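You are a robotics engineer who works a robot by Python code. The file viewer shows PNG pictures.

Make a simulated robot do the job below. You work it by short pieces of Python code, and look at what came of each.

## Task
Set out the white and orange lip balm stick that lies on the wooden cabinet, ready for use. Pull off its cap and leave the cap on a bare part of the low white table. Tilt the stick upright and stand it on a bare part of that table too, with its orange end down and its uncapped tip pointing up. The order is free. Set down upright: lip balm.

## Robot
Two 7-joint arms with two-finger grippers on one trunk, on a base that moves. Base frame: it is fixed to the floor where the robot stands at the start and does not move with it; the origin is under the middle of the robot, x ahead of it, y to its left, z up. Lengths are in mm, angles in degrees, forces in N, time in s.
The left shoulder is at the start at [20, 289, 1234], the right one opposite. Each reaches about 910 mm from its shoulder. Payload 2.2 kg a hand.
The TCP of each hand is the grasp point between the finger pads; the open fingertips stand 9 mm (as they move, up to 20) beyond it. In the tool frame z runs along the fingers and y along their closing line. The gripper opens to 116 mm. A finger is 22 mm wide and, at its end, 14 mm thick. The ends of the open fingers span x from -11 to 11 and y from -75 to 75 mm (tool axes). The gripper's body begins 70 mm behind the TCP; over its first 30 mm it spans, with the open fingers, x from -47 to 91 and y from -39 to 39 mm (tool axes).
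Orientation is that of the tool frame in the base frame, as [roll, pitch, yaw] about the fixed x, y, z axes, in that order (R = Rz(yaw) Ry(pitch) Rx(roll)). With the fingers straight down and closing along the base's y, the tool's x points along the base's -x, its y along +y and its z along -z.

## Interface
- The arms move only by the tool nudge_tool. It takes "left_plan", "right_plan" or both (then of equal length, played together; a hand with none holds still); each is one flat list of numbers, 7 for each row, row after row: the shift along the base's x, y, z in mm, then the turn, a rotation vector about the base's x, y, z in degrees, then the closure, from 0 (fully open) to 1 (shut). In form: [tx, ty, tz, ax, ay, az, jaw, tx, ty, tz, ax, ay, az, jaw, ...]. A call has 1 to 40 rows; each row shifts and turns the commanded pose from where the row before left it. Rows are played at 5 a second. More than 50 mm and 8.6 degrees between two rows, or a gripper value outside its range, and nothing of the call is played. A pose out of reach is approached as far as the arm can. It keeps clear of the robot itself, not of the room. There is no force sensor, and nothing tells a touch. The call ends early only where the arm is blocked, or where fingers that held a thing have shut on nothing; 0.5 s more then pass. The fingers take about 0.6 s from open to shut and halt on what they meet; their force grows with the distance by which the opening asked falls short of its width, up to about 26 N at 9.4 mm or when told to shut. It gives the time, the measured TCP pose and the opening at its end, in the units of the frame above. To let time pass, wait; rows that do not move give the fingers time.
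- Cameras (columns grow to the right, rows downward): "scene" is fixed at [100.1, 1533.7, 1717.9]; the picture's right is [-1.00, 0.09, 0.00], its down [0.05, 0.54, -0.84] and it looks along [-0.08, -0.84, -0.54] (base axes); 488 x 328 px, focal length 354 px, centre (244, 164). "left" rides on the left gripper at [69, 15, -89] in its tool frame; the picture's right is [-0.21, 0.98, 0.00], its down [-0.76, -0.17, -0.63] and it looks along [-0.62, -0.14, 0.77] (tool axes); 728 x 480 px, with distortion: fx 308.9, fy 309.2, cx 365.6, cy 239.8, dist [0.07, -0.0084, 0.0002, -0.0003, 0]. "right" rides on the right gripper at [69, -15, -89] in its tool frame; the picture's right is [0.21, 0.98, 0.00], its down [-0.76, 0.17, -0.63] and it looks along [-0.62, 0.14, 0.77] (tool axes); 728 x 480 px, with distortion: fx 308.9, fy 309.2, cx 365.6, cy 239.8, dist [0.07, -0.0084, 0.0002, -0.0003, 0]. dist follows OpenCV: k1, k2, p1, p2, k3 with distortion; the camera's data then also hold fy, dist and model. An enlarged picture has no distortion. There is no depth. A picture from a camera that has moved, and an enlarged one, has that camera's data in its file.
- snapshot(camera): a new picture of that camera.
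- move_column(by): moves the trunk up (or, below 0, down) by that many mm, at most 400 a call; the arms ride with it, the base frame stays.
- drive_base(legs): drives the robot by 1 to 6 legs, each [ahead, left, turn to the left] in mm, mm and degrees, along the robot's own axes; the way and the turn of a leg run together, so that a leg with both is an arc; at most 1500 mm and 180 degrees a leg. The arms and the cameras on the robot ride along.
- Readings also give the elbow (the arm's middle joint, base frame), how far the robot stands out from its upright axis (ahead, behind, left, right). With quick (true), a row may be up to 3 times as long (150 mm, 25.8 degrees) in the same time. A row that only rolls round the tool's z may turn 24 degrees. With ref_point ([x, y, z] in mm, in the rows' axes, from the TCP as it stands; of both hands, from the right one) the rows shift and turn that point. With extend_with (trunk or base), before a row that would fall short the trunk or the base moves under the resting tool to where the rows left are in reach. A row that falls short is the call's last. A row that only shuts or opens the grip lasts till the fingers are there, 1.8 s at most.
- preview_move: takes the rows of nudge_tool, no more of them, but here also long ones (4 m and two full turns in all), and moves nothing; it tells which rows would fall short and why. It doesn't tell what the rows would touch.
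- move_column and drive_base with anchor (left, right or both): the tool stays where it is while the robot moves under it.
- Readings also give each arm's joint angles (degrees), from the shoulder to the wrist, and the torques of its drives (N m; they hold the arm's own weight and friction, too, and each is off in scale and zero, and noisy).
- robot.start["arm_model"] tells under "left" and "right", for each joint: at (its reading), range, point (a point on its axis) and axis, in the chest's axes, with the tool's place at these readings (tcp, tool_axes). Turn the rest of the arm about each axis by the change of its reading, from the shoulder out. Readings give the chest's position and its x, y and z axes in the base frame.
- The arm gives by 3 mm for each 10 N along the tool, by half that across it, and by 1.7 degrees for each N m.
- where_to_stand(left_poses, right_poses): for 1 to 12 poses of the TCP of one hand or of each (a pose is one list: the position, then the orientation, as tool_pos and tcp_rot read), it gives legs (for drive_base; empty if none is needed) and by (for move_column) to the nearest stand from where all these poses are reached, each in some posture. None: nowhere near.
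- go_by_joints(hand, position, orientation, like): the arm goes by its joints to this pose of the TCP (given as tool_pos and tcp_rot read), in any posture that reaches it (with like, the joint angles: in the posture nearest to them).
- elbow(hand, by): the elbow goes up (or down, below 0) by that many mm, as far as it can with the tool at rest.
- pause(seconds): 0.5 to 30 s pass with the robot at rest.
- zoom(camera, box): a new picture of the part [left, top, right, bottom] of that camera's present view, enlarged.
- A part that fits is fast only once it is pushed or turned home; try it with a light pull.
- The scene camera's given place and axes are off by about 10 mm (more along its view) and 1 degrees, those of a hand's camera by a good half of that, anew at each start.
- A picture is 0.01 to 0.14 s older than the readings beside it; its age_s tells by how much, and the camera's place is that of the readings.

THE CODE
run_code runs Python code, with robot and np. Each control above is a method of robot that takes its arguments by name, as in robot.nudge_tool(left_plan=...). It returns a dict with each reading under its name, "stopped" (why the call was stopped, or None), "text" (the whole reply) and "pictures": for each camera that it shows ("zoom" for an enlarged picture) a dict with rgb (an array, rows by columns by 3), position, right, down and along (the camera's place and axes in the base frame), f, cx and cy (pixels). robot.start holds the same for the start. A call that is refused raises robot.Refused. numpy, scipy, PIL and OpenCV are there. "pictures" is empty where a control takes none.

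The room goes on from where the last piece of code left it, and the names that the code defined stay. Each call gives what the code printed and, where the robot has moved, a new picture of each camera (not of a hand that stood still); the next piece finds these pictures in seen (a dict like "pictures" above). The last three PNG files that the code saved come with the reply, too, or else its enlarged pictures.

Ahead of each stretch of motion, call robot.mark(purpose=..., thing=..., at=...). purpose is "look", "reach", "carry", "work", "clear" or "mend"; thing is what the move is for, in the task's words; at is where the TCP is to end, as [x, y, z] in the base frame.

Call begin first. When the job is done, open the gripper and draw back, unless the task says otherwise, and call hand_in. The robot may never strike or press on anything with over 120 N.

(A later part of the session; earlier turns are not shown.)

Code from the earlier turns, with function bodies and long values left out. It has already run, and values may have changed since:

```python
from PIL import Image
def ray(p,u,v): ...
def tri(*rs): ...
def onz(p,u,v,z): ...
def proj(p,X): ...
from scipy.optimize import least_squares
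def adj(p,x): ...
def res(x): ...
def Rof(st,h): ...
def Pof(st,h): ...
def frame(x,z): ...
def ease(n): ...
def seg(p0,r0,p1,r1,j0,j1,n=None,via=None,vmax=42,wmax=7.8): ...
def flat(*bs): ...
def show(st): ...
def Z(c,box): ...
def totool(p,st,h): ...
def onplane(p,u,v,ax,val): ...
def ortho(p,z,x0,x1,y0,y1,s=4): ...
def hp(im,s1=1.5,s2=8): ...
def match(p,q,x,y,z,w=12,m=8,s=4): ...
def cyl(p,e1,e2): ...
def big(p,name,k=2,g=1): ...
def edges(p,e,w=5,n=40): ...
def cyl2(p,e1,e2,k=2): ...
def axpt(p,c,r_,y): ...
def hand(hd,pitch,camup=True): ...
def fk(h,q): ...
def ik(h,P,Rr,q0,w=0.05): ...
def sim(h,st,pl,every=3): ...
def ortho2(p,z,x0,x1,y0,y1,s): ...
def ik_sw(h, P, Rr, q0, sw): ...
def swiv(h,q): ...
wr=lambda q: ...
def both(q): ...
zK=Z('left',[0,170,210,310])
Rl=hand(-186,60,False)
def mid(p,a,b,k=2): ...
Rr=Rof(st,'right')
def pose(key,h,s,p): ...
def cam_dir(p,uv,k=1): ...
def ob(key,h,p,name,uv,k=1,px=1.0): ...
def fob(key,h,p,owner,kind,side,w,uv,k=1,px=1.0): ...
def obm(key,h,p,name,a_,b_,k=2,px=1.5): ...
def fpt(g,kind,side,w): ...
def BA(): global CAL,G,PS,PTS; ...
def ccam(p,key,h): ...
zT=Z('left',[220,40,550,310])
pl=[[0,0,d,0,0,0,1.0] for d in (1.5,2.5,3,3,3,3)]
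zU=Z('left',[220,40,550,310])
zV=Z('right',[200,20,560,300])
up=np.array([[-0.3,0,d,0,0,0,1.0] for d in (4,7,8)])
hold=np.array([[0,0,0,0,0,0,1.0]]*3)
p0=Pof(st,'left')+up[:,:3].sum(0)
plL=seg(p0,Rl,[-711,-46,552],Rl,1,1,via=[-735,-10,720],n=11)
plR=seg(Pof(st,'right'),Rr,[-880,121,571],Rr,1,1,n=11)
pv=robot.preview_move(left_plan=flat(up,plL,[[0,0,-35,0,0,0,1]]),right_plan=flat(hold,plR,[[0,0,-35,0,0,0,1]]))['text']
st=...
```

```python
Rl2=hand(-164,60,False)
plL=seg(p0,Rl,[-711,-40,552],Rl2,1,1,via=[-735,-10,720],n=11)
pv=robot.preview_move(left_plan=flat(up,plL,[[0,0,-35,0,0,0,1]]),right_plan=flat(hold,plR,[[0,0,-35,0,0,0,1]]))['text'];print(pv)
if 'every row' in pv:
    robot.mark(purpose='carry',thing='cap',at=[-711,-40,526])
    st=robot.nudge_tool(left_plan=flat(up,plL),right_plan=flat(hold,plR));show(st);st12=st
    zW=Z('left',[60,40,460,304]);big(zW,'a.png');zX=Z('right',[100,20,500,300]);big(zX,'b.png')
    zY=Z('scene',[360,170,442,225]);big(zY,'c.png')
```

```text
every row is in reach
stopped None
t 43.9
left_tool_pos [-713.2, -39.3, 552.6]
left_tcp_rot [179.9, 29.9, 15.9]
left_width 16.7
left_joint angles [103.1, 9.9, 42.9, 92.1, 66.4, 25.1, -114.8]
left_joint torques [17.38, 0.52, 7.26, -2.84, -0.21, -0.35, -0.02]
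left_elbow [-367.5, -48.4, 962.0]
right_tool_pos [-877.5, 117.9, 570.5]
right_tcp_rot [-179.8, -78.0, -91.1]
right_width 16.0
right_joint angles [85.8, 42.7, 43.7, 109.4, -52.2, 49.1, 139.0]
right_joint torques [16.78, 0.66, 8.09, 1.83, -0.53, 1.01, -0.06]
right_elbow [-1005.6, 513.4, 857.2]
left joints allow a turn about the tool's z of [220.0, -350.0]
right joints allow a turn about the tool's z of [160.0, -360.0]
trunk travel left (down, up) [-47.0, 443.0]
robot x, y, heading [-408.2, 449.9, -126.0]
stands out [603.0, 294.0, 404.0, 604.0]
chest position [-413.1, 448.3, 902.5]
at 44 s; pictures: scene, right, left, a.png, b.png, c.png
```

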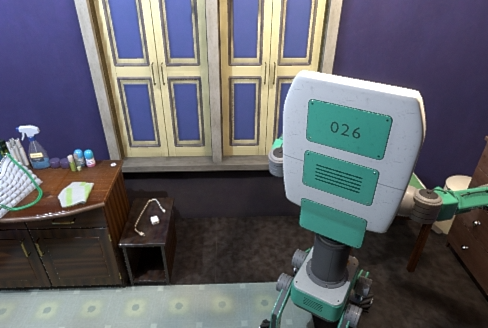

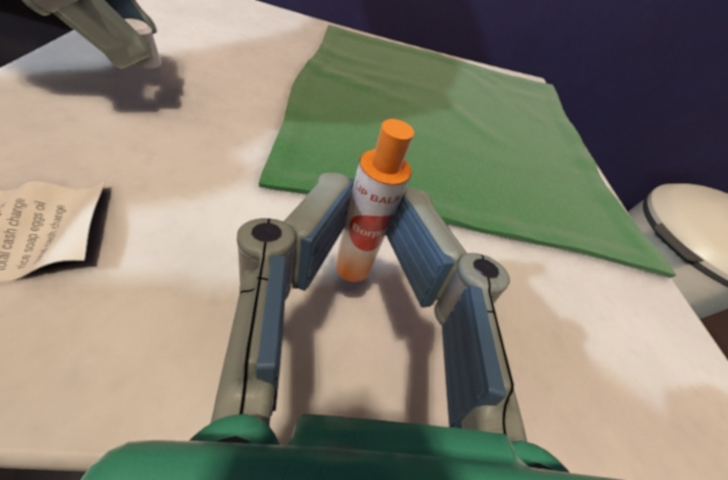

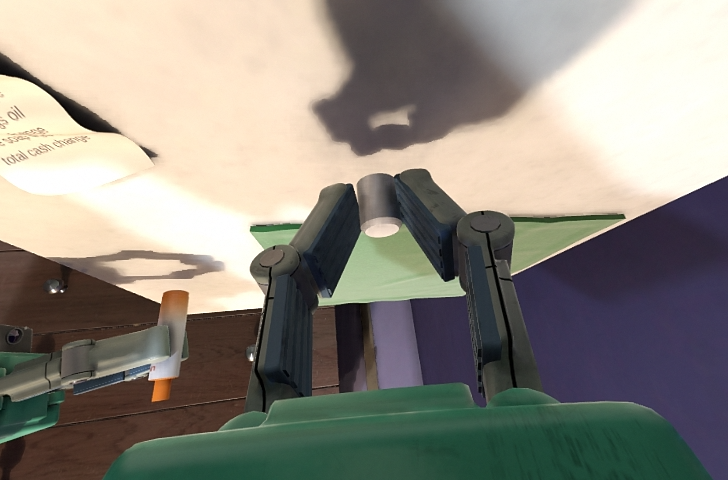

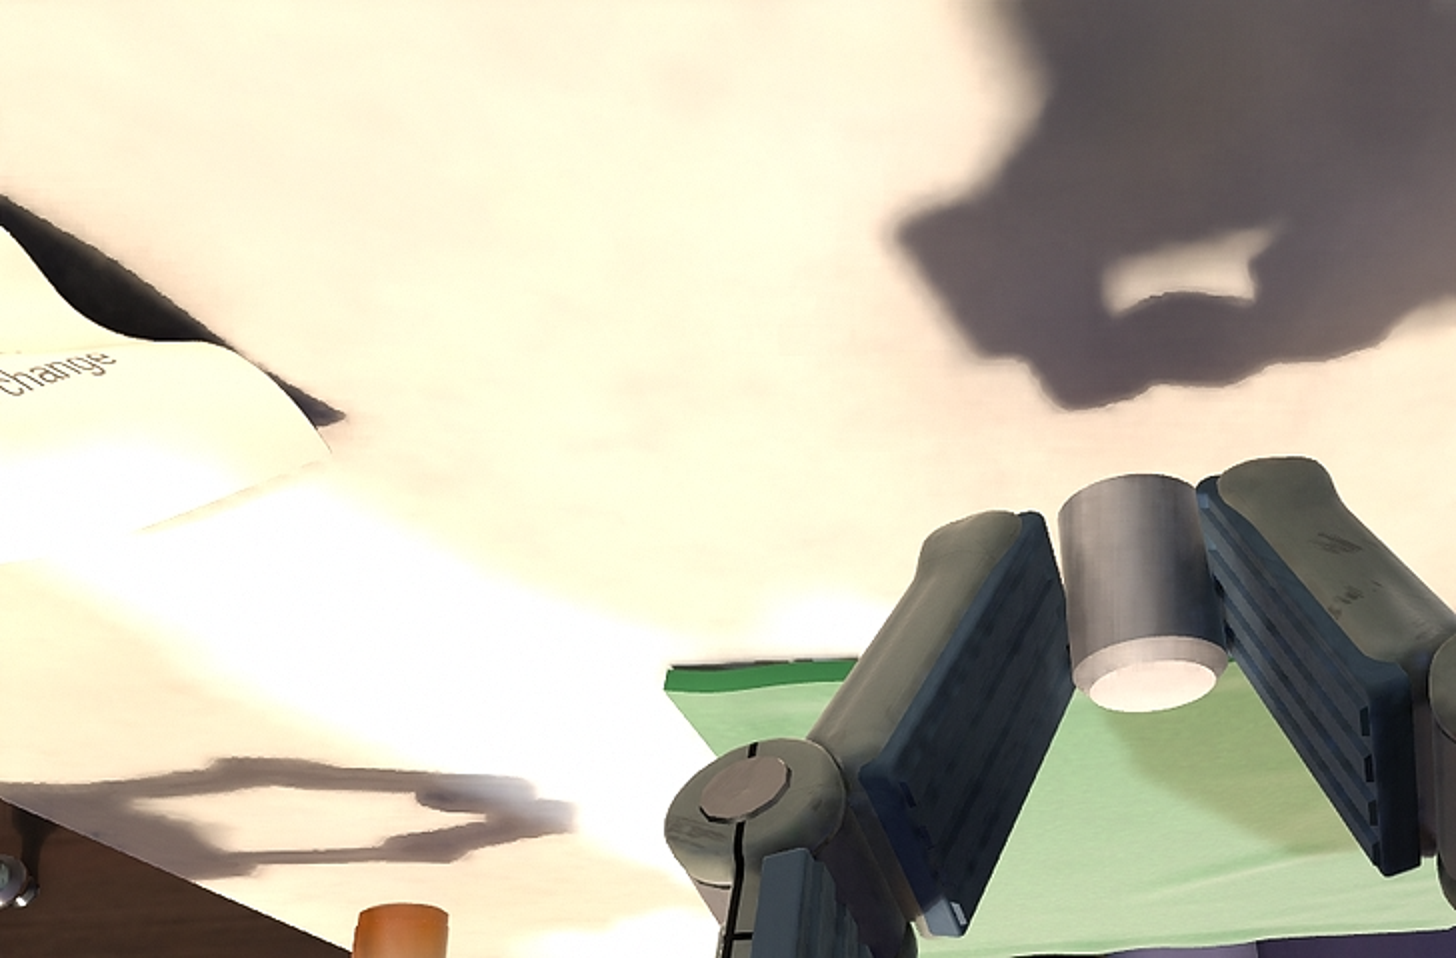

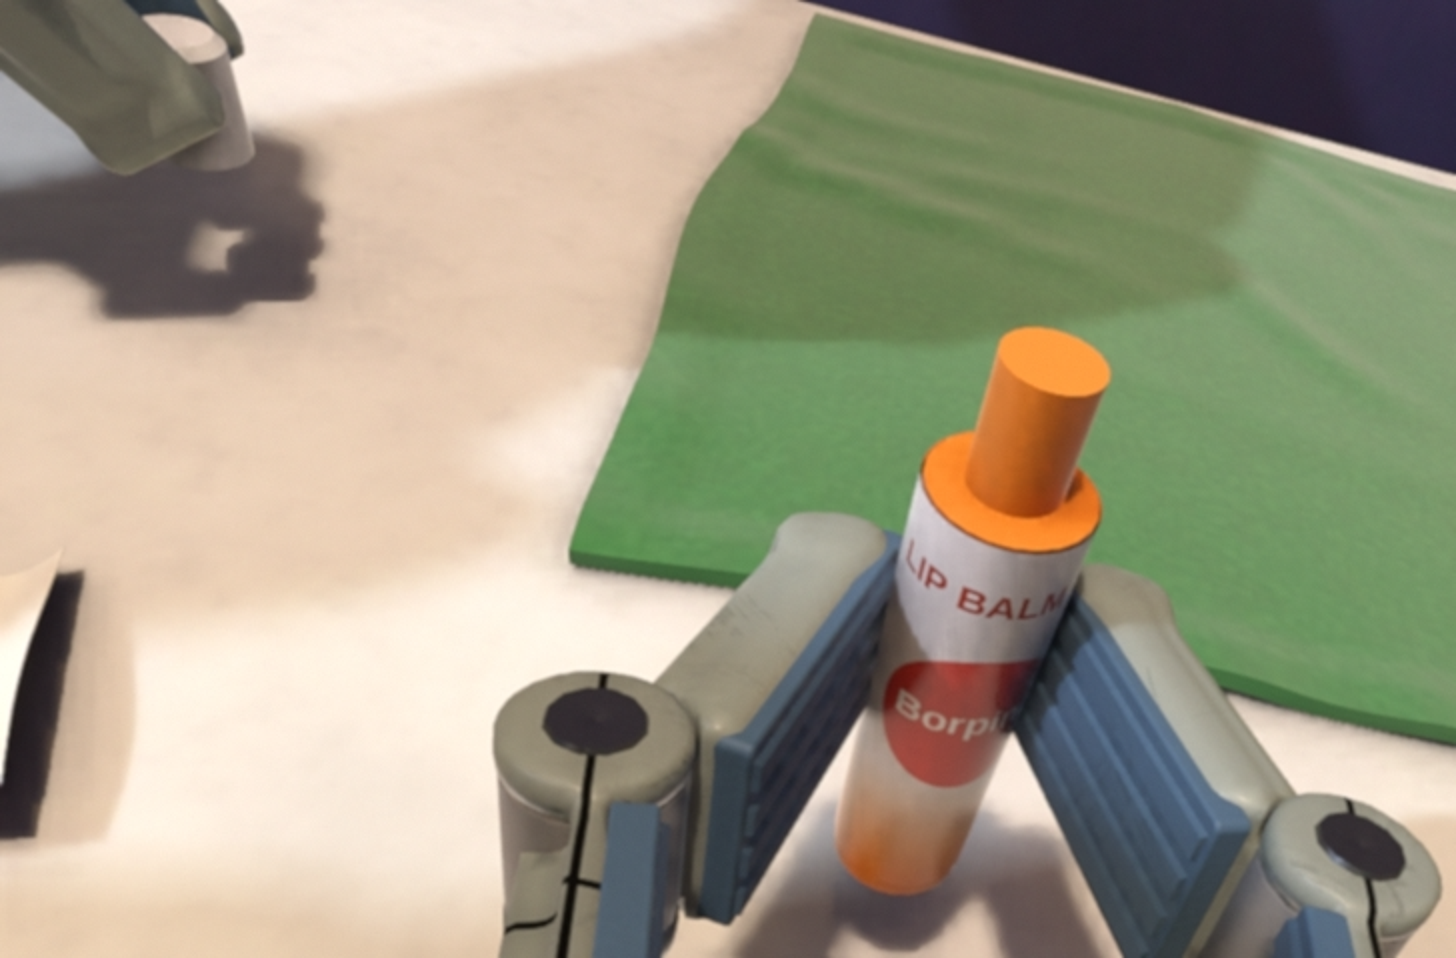

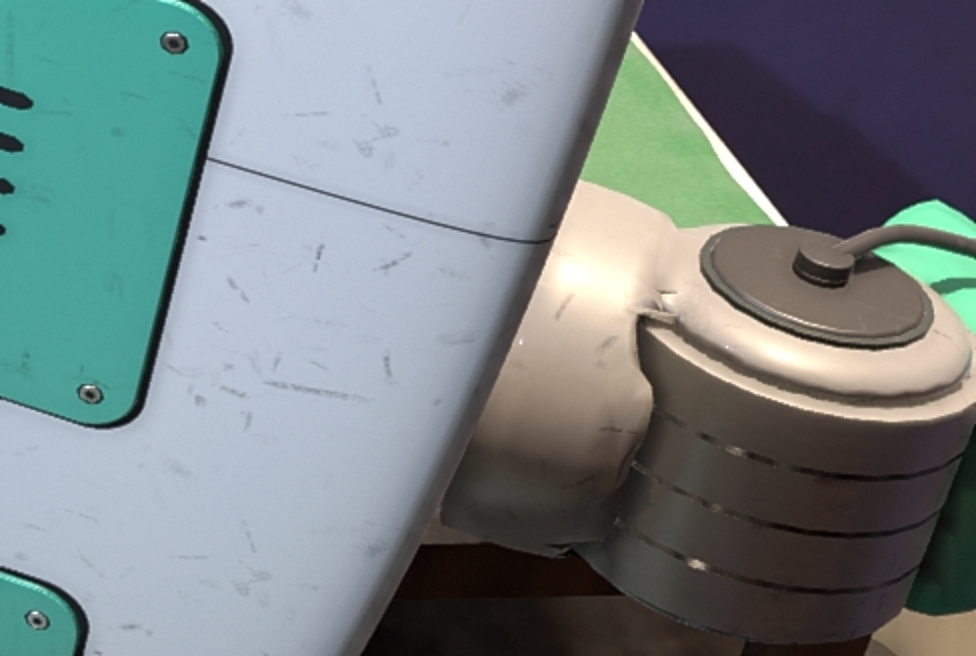

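```python
seen12=dict(seen)
zY1=Z('left',[90,280,280,405]);zY2=Z('right',[70,10,230,116])
big(zY1,'a.png');big(zY2,'b.png')
```

```text
at 44 s; pictures: a.png, b.png
```

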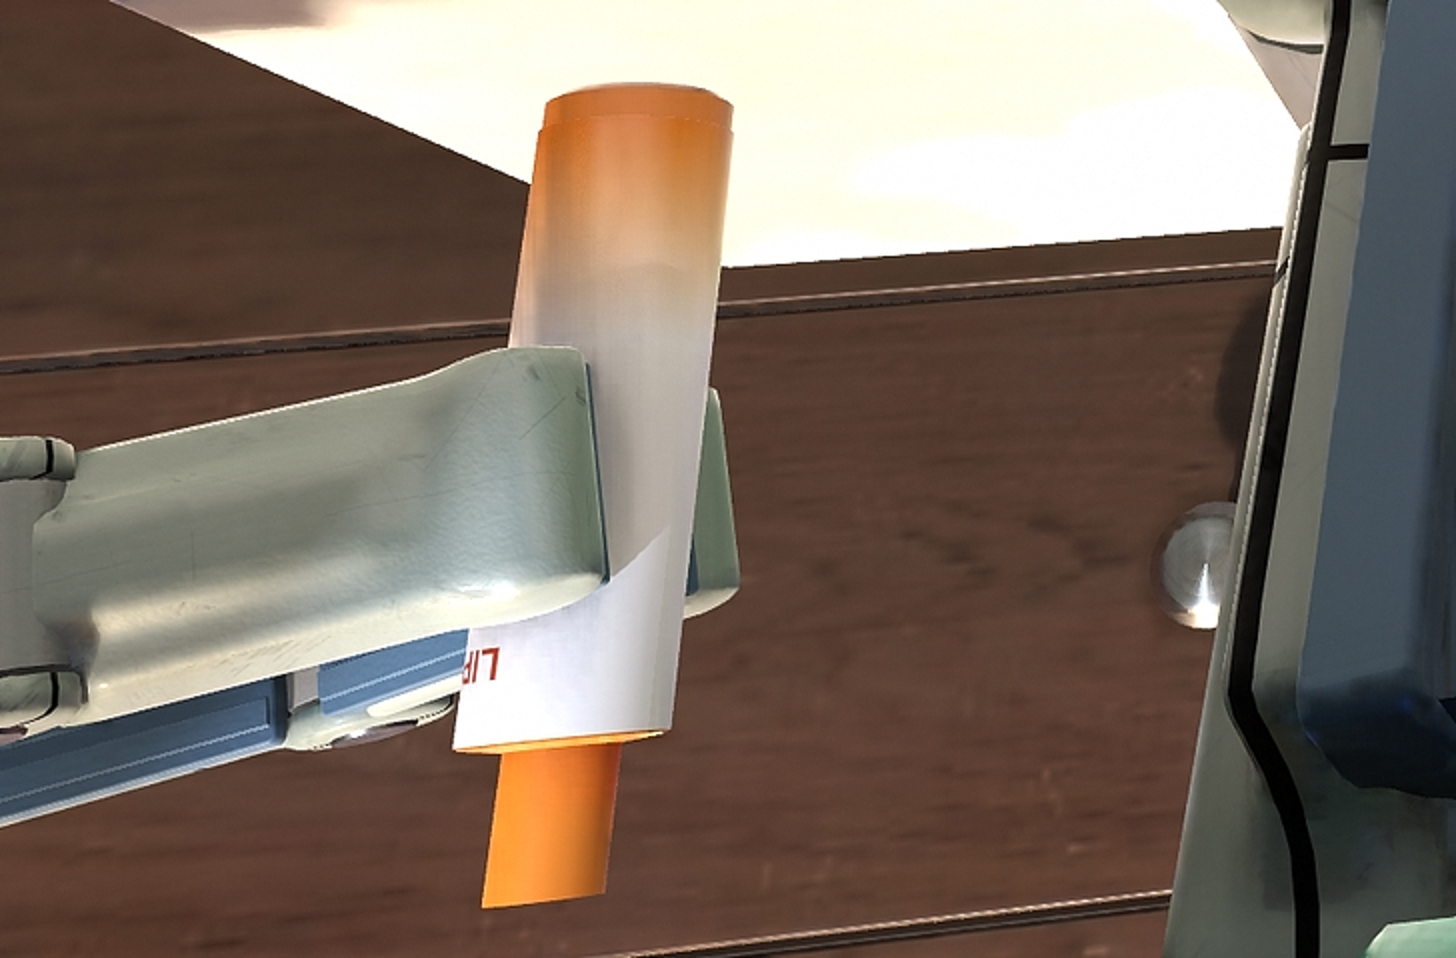

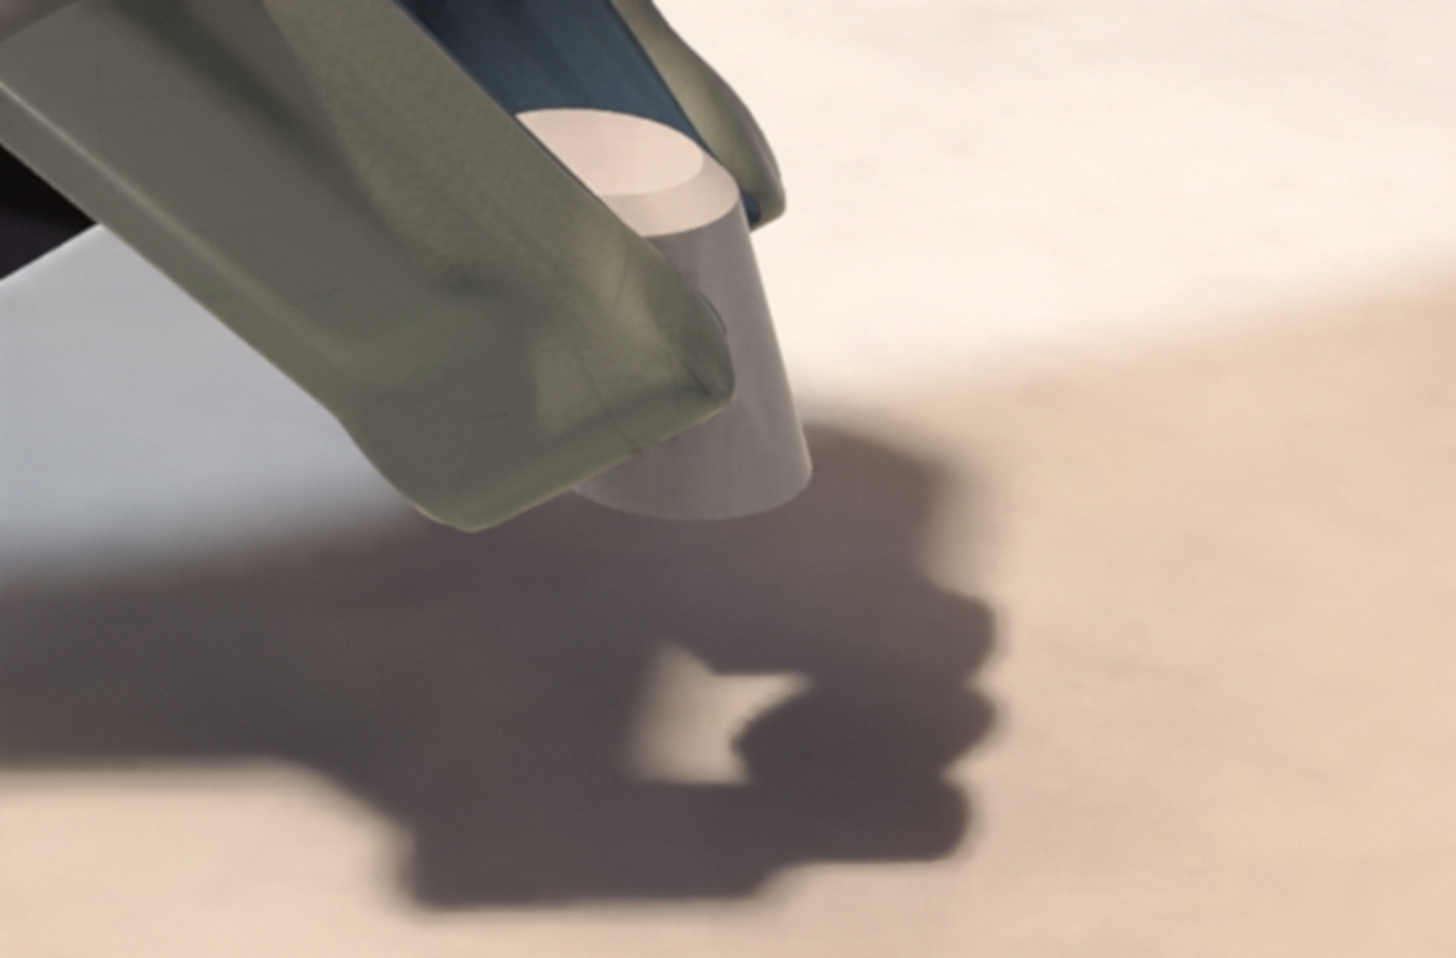

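```python
pose(12,'left',st12,zW);pose(12,'right',st12,zX)
for i,(u,v) in enumerate([((1255,300),(806,682)),((1113,315),(747,780)),((1250,262),(715,672)),((1150,388),(945,776)),((1025,360),(785,870))]):
    ob(12,'left',zW,'tabs%d'%i,u,2,2.5);ob(12,'right',zY2,'tabs%d'%i,v,2,2.5)
ob(12,'left',zW,'tabp',(345,415),2,1.5);ob(12,'right',zX,'tabp',(84,571),2,1.5);ob(6,'left',zK,'tabp',(319,552),2,2)
ob(12,'left',zW,'paper3',(333,458),2,1.5);ob(12,'right',zX,'paper3',(62,548),2,1.5);ob(6,'left',zK,'paper3',(290,572),2,1.5)
ob(12,'left',zW,'cloth1',(664,686),2);ob(12,'right',zX,'cloth1',(570,549),2);ob(12,'right',zX,'cloth2',(815,14),2);ob(12,'left',seen12['left'],'cloth2',(626,218))
obm(12,'left',zY1,'sh12',(453,751),(671,732));obm(12,'right',zX,'sh12',(920,470),(1101,516))
obm(12,'left',zY1,'tip12',(482,908),(605,893));ob(12,'right',zX,'tip12',(1055,361),2,1.5)
obm(12,'left',zY1,'bot12',(545,108),(734,106),px=2.5);obm(12,'right',zX,'bot12',(837,835),(957,856),px=2.5)
ob(12,'left',zW,'top12',(1152,686),2,1.5);ob(12,'right',zY2,'top12',(604,151),2,2.5)
fob(12,'left',zW,'left','kn',-1,16.7,(743,788),2,1.5)
BA()
cW,cX,cY1,cY2=ccam(zW,12,'left'),ccam(zX,12,'right'),ccam(zY1,12,'left'),ccam(zY2,12,'right')
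def circ(obs,x0):
    def f(x): return [np.linalg.norm((lambda o,d:(o+d*(x[2]-o[2])/d[2]))(*ray(p,u/2,v/2))[:2]-x[:2])-x[3] for p,u,v in obs]
    s=least_squares(f,x0);return s.x.round(2),np.round(s.fun,1)
print('cap rim',circ([(cW,1059,512),(cW,1085,486),(cW,1140,474),(cW,1190,484),(cY2,575,490),(cY2,690,519),(cY2,780,501),(cY2,811,468)],[-722,-42,526,9]))
print('stick bottom',circ([(cY1,546,102),(cY1,580,89),(cY1,640,82),(cY1,705,89),(cY1,733,104),(cX,838,845),(cX,860,880),(cX,905,893),(cX,945,876)],[-877,104,526,8.5]))
d=PTS['tip12']-PTS['bot12'];print('tilt',np.degrees(d[:2]/d[2]),PS[(12,'left')][0],PS[(12,'right')][0])
c1=cyl(cY1,np.array([(539,132),(453,748)])/2,np.array([(733,130),(671,729)])/2);c2=cyl(cX,np.array([(919,472),(837,828)])/2,np.array([(1099,525),(958,852)])/2)
ax=np.cross(c1[3],c2[3]);print(np.degrees(ax[:2]/ax[2]))
```

```text
mount [-0.12 -4.02 -3.06  0.14 -0.44 -0.31 -1.52 -1.4   1.43  0.05 -0.2   0.14] 
sd [0.71 0.28 1.07 0.15 0.12 0.1  0.68 0.3  1.   0.11 0.13 0.11] 
finger [ 11.8  38.8  14.8   0.1 -22.8  -4.2  -2.9  10.7  20.6  25.3  19. ] 
heights [658.8 499.3] [1.3 0.9]
large []
{'B': [642.0, -105.2, 676.6], 'bot12': [-877.7, 104.5, 527.5], 'bottom': [-808.4, 96.9, 566.1], 'cloth1': [-814.1, 32.7, 504.1], 'cloth2': [-831.2, -269.6, 503.9], 'p': [636.6, -85.1, 674.7], 'paper1': [-643.4, 89.3, 507.1], 'paper2': [-661.1, 142.2, 503.6], 'paper3': [-736.7, 53.5, 505.3], 'rkn': [-776.1, 129.4, 626.1], 'seam': [-808.7, 96.9, 629.4], 'sh12': [-877.6, 104.6, 590.6], 'tab1': [-641.2, -302.9, 499.1], 'tab2': [-1137.3, -280.2, 499.3], 'tabp': [-736.9, 52.8, 499.1], 'tabs0': [-719.0, -61.1, 499.2], 'tabs1': [-721.2, -43.8, 499.4], 'tabs2': [-712.4, -59.1, 499.4], 'tabs3': [-734.9, -50.1, 499.5], 'tabs4': [-728.8, -32.8, 499.3], 'tip12': [-877.8, 104.6, 604.9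], 'top12': [-725.0, -43.4, 548.1], 'usb2': [503.8, 88.0, 364.1]}
cap rim (array([-724.06,  -43.31,  526.58,    8.77]), array([ 0. ,  0.3, -0. , -0.1, -0.3,  0. , -0.1,  0.1]))
stick bottom (array([-877.4 ,  104.  ,  527.13,    8.43]), array([ 0.6, -0.4,  0.5, -0.1, -0.1, -0.2, -0.2, -0.2,  0.1]))
tilt [-0.09005759  0.04249015] [-713.37728202  -39.99849395  552.26811512] [-877.43900975  118.5321678   570.39185545]
[-0.23416614  0.20159174]
at 44 s; pictures: none, as the robot has not moved
```

```python
robot.mark(purpose='carry',thing='lip balm stick',at=[-877.5,118,543])
dn=[[0,0,-d,0,0,0,1.0] for d in (5,8,7,3.5,1.5)]
st=robot.nudge_tool(left_plan=flat(dn),right_plan=flat(dn));show(st);st13=st
z13a=Z('left',[100,255,290,380]);z13b=Z('right',[60,10,220,116]);z13c=Z('left',[310,140,450,250]);z13d=Z('right',[230,110,470,310])
big(z13a,'a.png');big(z13b,'b.png')
Image.fromarray(np.hstack([z13c['rgb'][:478],z13d['rgb'][:478]])).save('c.png')
```

```text
stopped None
t 45.4
left_tool_pos [-711.5, -39.1, 527.6]
left_tcp_rot [179.9, 29.9, 15.9]
left_width 16.7
left_joint angles [99.8, 9.6, 42.6, 90.2, 62.5, 24.7, -112.6]
left_joint torques [16.93, -0.01, 7.24, -2.63, -0.21, -0.44, -0.02]
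left_elbow [-368.6, -50.2, 944.0]
right_tool_pos [-877.4, 120.7, 545.6]
right_tcp_rot [-179.9, -78.0, -91.3]
right_width 16.0
right_joint angles [82.3, 41.3, 43.8, 106.1, -55.0, 50.2, 141.1]
right_joint torques [16.93, 0.98, 7.53, 2.13, -0.53, 1.0, -0.08]
right_elbow [-1002.3, 507.1, 843.9]
left joints allow a turn about the tool's z of [210.0, -350.0]
right joints allow a turn about the tool's z of [170.0, -360.0]
trunk travel left (down, up) [-47.0, 443.0]
robot x, y, heading [-408.2, 449.9, -126.0]
stands out [602.0, 294.0, 402.0, 598.0]
chest position [-413.1, 448.3, 902.5]
at 45 s; pictures: scene, right, left, a.png, b.png, c.png
```

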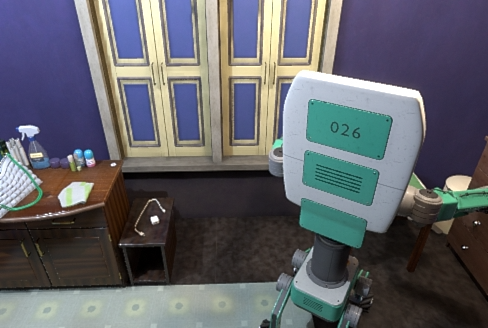

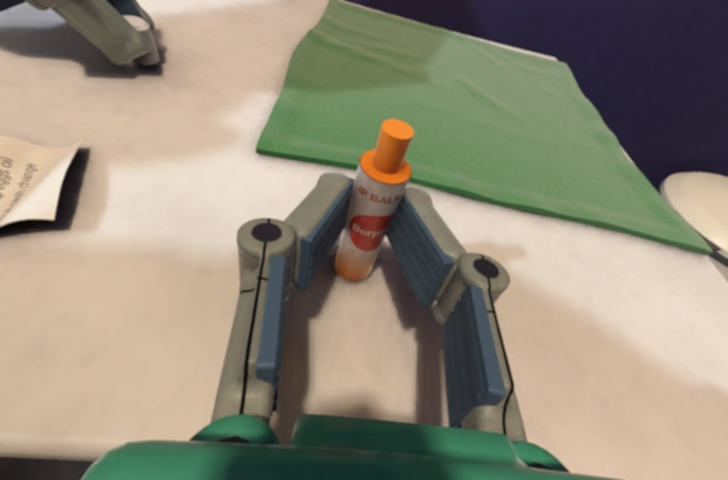

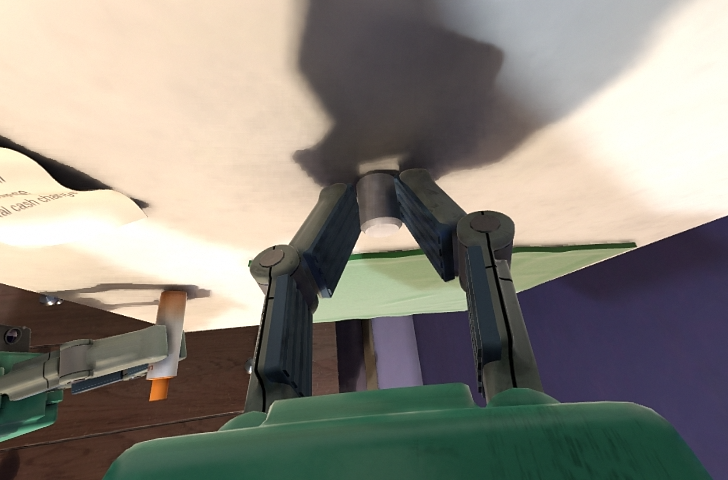

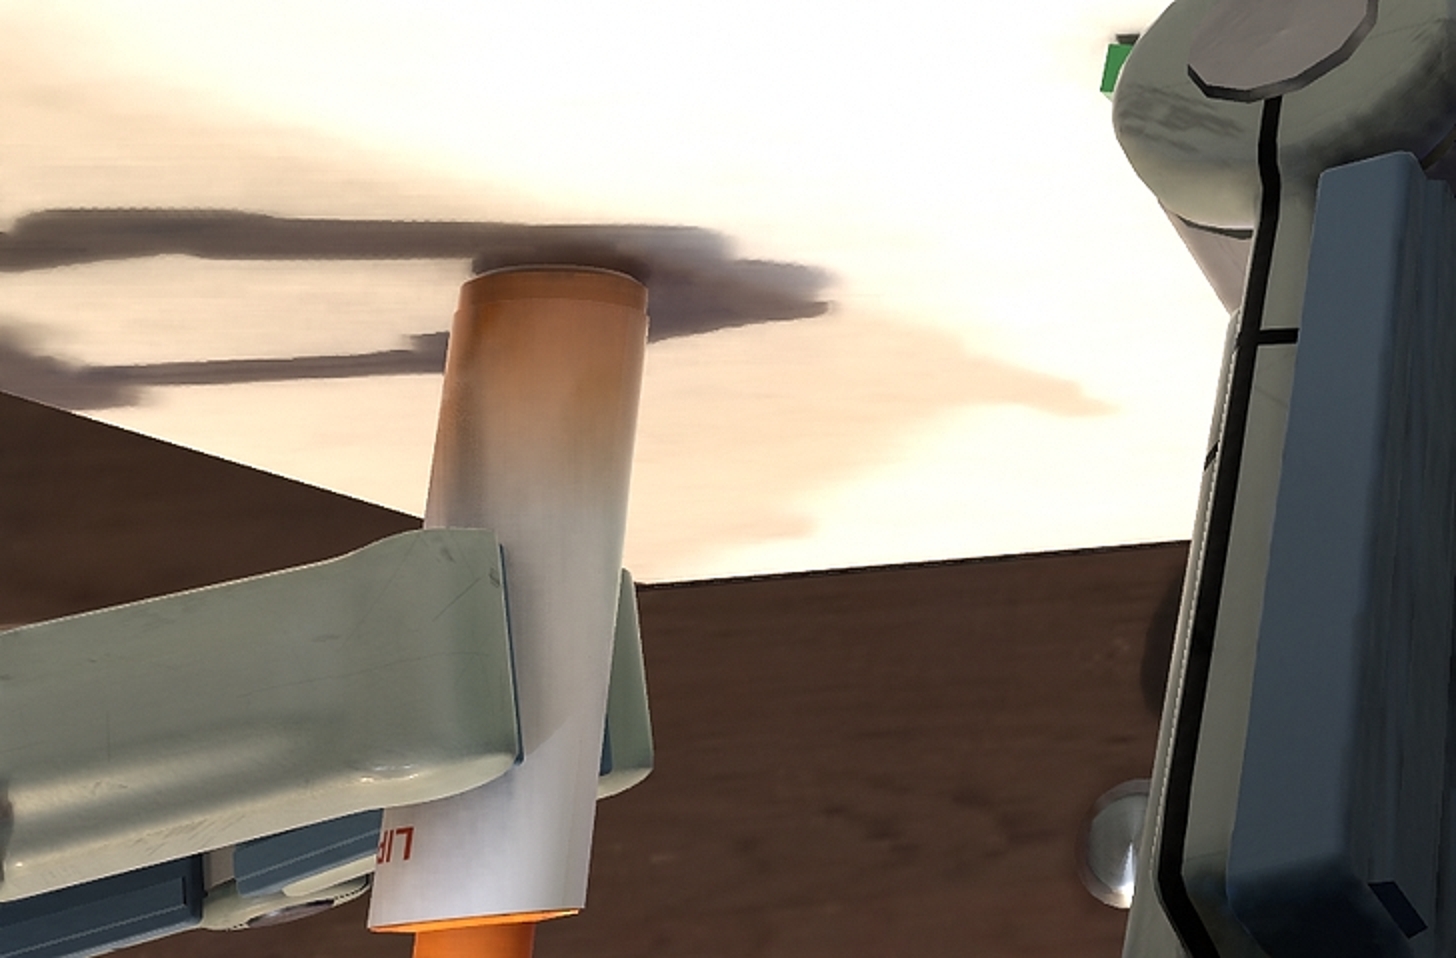

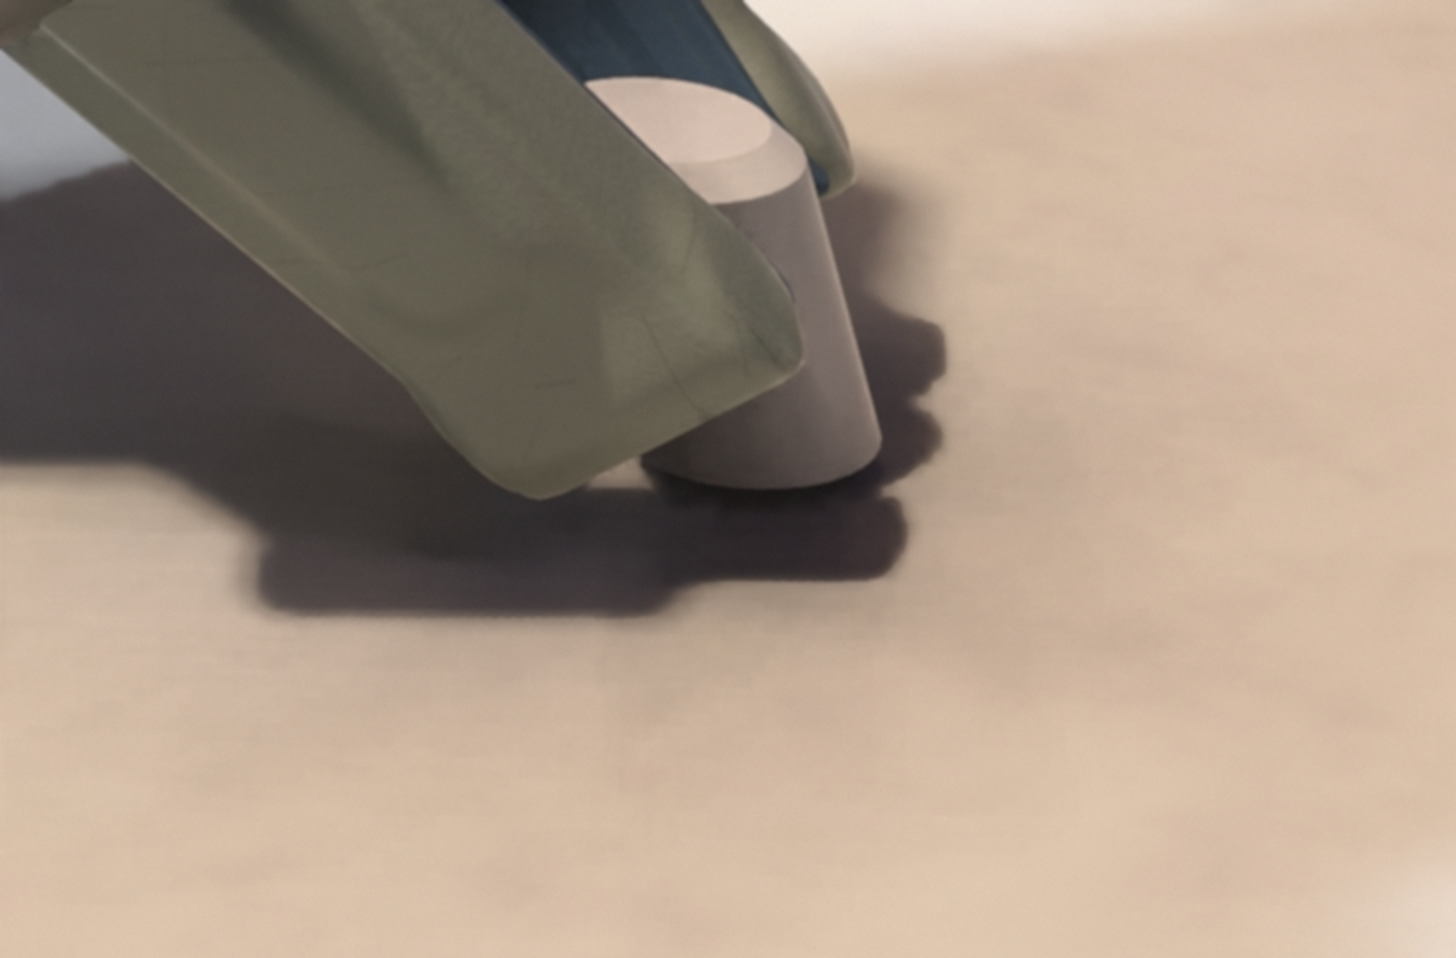

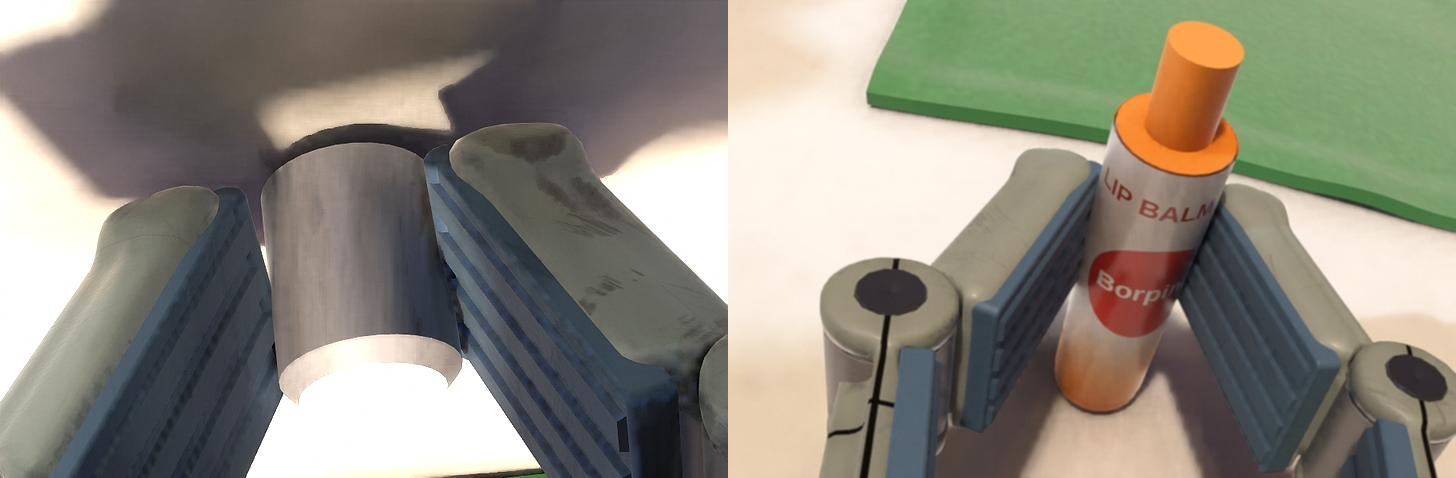

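```python
robot.mark(purpose='carry',thing='lip balm stick',at=[-877.5,120,543])
st=robot.nudge_tool(left_plan=flat([[0,0,-d,0,0,0,1.0] for d in (1.4,1.0)]),right_plan=flat([[0,0,-d,0,0,0,1.0] for d in (1.5,1.0)]));show(st);st14=st
z14a=Z('left',[100,255,290,380]);z14b=Z('right',[60,10,220,116]);z14c=Z('left',[310,140,450,250]);z14d=Z('right',[230,110,470,310])
big(z14a,'a.png');big(z14b,'b.png')
Image.fromarray(np.hstack([z14c['rgb'][:478],z14d['rgb'][:478]])).save('c.png')
```

```text
stopped None
t 46.2
left_tool_pos [-711.3, -39.6, 524.7]
left_tcp_rot [179.9, 30.0, 15.9]
left_width 16.7
left_joint angles [99.5, 9.7, 42.6, 90.1, 61.9, 24.6, -112.3]
left_joint torques [16.5, 0.85, 7.09, -2.26, -0.17, -0.13, 0.07]
left_elbow [-366.8, -49.3, 942.1]
right_tool_pos [-875.3, 119.0, 544.2]
right_tcp_rot [179.7, -78.2, -90.7]
right_width 16.0
right_joint angles [82.0, 41.0, 43.9, 105.8, -54.9, 50.5, 141.0]
right_joint torques [15.43, 1.06, 6.84, 1.68, -0.54, 0.53, 0.07]
right_elbow [-1002.4, 508.1, 841.4]
left joints allow a turn about the tool's z of [210.0, -350.0]
right joints allow a turn about the tool's z of [170.0, -360.0]
trunk travel left (down, up) [-47.0, 443.0]
robot x, y, heading [-408.2, 449.8, -126.0]
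stands out [602.0, 294.0, 403.0, 596.0]
chest position [-413.0, 448.5, 902.6]
at 46 s; pictures: scene, a.png, b.png, c.png
```

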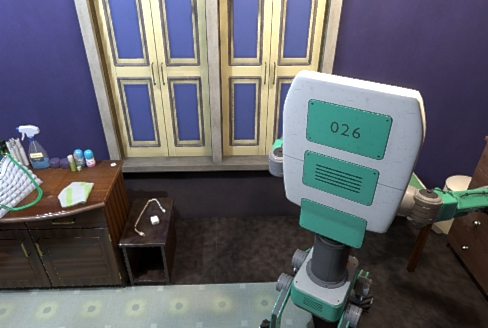

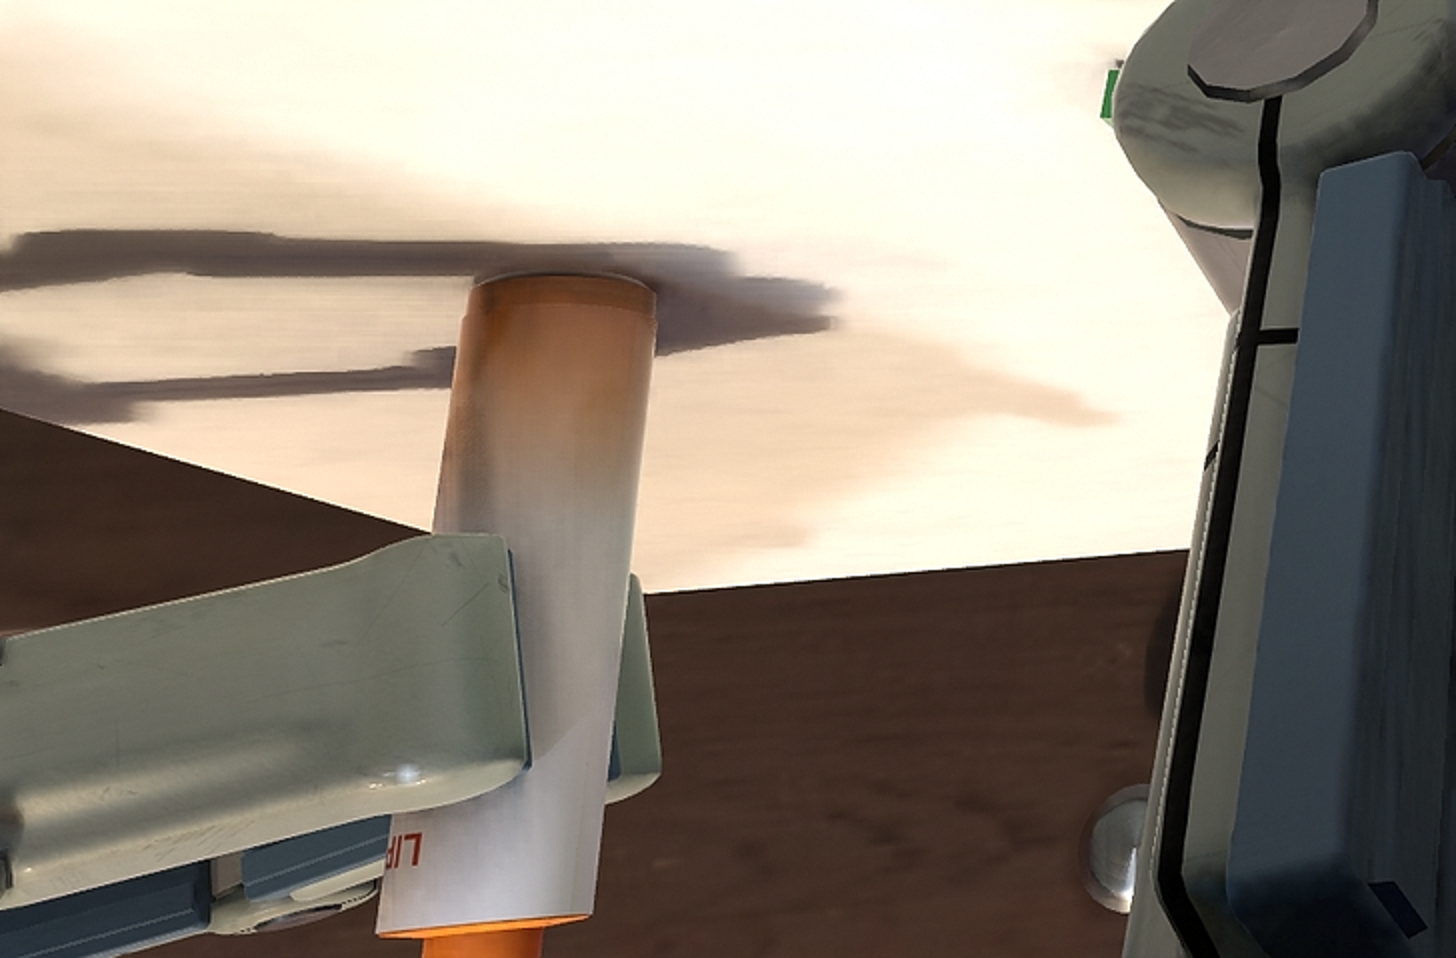

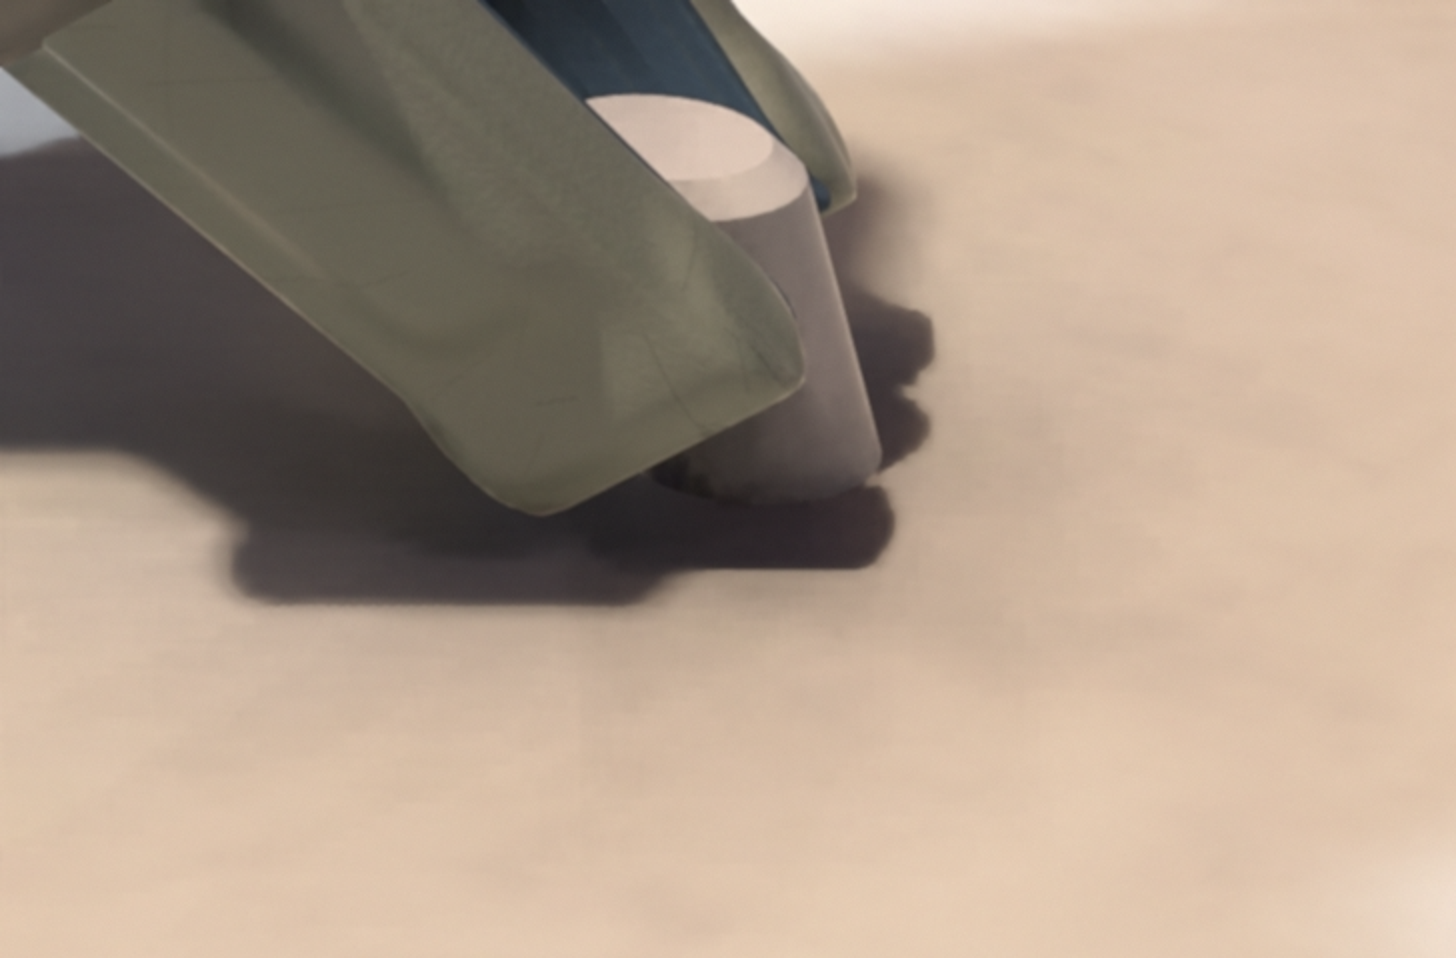

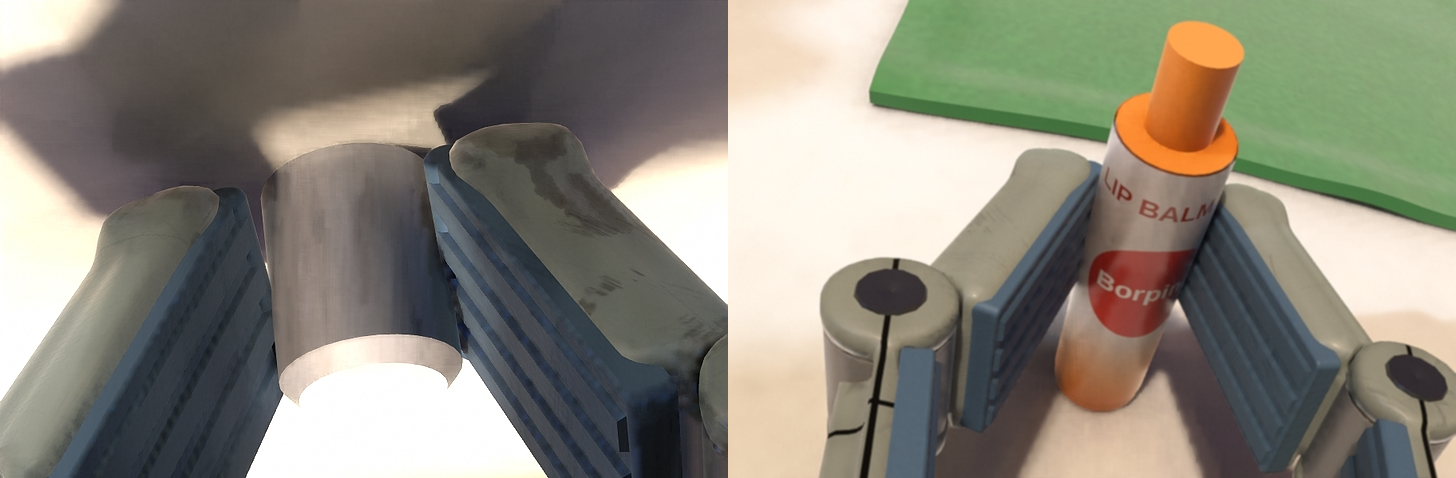

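```python
robot.mark(purpose='clear',thing='lip balm stick',at=[-874,215,635])
op=[[0,0,0,0,0,0,j] for j in (0.88,0.83,0.77,0.66,0.55)]
st=robot.nudge_tool(left_plan=flat(op),right_plan=flat(op));show(st);st15=st
```

```text
stopped None
t 48.3
left_tool_pos [-711.9, -40.6, 525.0]
left_tcp_rot [-179.9, 30.3, 16.0]
left_width 51.0
left_joint angles [99.4, 9.9, 42.8, 90.2, 61.2, 24.6, -111.9]
left_joint torques [16.88, 0.28, 7.46, -2.12, -0.3, -0.18, 0.09]
left_elbow [-367.2, -48.9, 939.1]
right_tool_pos [-877.5, 119.6, 543.3]
right_tcp_rot [-178.9, -78.0, -92.1]
right_width 50.8
right_joint angles [81.9, 41.1, 44.0, 105.7, -55.1, 50.4, 141.3]
right_joint torques [17.08, 1.4, 7.37, 2.14, -0.6, 1.1, -0.01]
right_elbow [-1006.2, 509.6, 839.1]
left joints allow a turn about the tool's z of [210.0, -350.0]
right joints allow a turn about the tool's z of [170.0, -360.0]
trunk travel left (down, up) [-47.0, 443.0]
robot x, y, heading [-408.2, 449.8, -126.0]
stands out [613.0, 294.0, 404.0, 597.0]
chest position [-413.2, 448.4, 902.5]
at 48 s; pictures: scene, right, left
```

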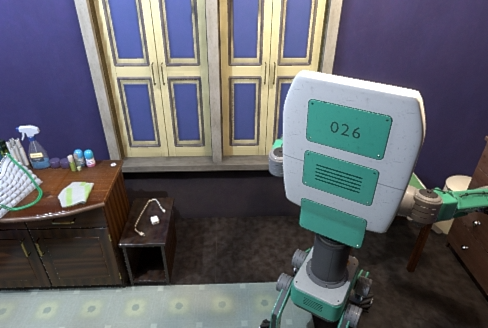

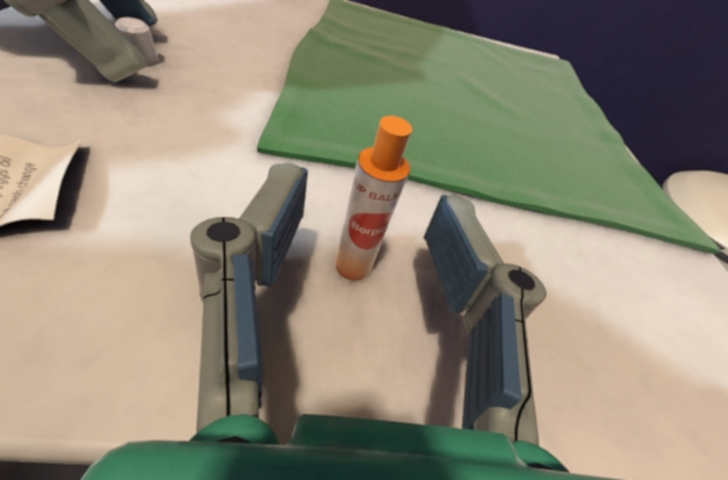

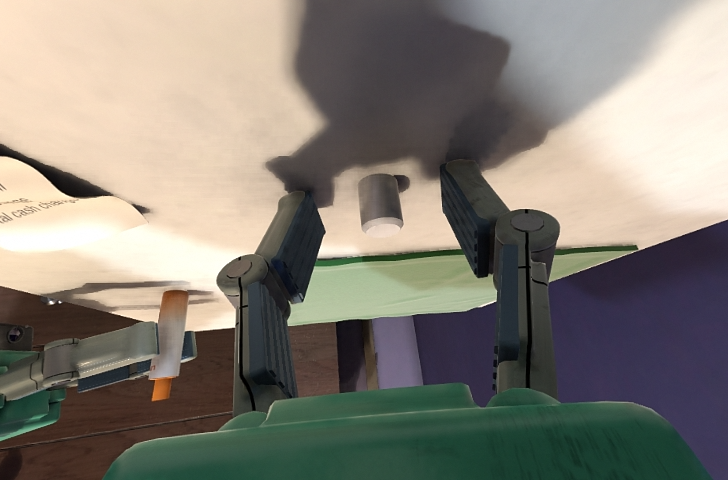

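```python
robot.mark(purpose='clear',thing='lip balm stick',at=[-876,220,643])
plR=seg([0,0,0],Rr,[2,100,100],Rr,0.55,0,via=[1,60,25],n=8)
plL=seg([0,0,0],Rl2,[100,20,120],Rl2,0.55,0,via=[30,9,65],n=8)
pv=robot.preview_move(left_plan=flat(plL),right_plan=flat(plR))['text'];print(pv)
if 'every row' in pv:
    st=robot.nudge_tool(left_plan=flat(plL),right_plan=flat(plR));show(st)
    f1=Z('right',[170,70,520,300]);f2=Z('left',[100,40,480,290]);f3=Z('scene',[20,120,180,240])
    big(f1,'a.png');big(f2,'b.png');big(f3,'c.png')
```

```text
every row is in reach
stopped None
t 50.4
left_tool_pos [-611.8, -17.1, 644.6]
left_tcp_rot [179.9, 30.3, 15.9]
left_width 114.5
left_joint angles [117.7, 25.5, 43.0, 118.2, 60.5, 31.7, -108.9]
left_joint torques [14.66, -0.77, 7.32, -2.25, -0.23, -0.37, -0.03]
left_elbow [-258.0, -64.0, 1039.4]
right_tool_pos [-876.2, 219.9, 641.7]
right_tcp_rot [-179.1, -77.9, -91.7]
right_width 114.4
right_joint angles [98.0, 62.2, 35.8, 129.9, -54.7, 44.7, 131.3]
right_joint torques [12.03, -1.49, 7.7, 3.21, -0.54, 0.97, -0.01]
right_elbow [-1019.6, 634.8, 903.1]
left joints allow a turn about the tool's z of [210.0, -340.0]
right joints allow a turn about the tool's z of [50.0, -350.0]
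trunk travel left (down, up) [-47.0, 443.0]
robot x, y, heading [-408.1, 449.9, -126.0]
stands out [554.0, 295.0, 503.0, 685.0]
chest position [-413.4, 448.3, 901.6]
at 50 s; pictures: scene, right, left, a.png, b.png, c.png
```

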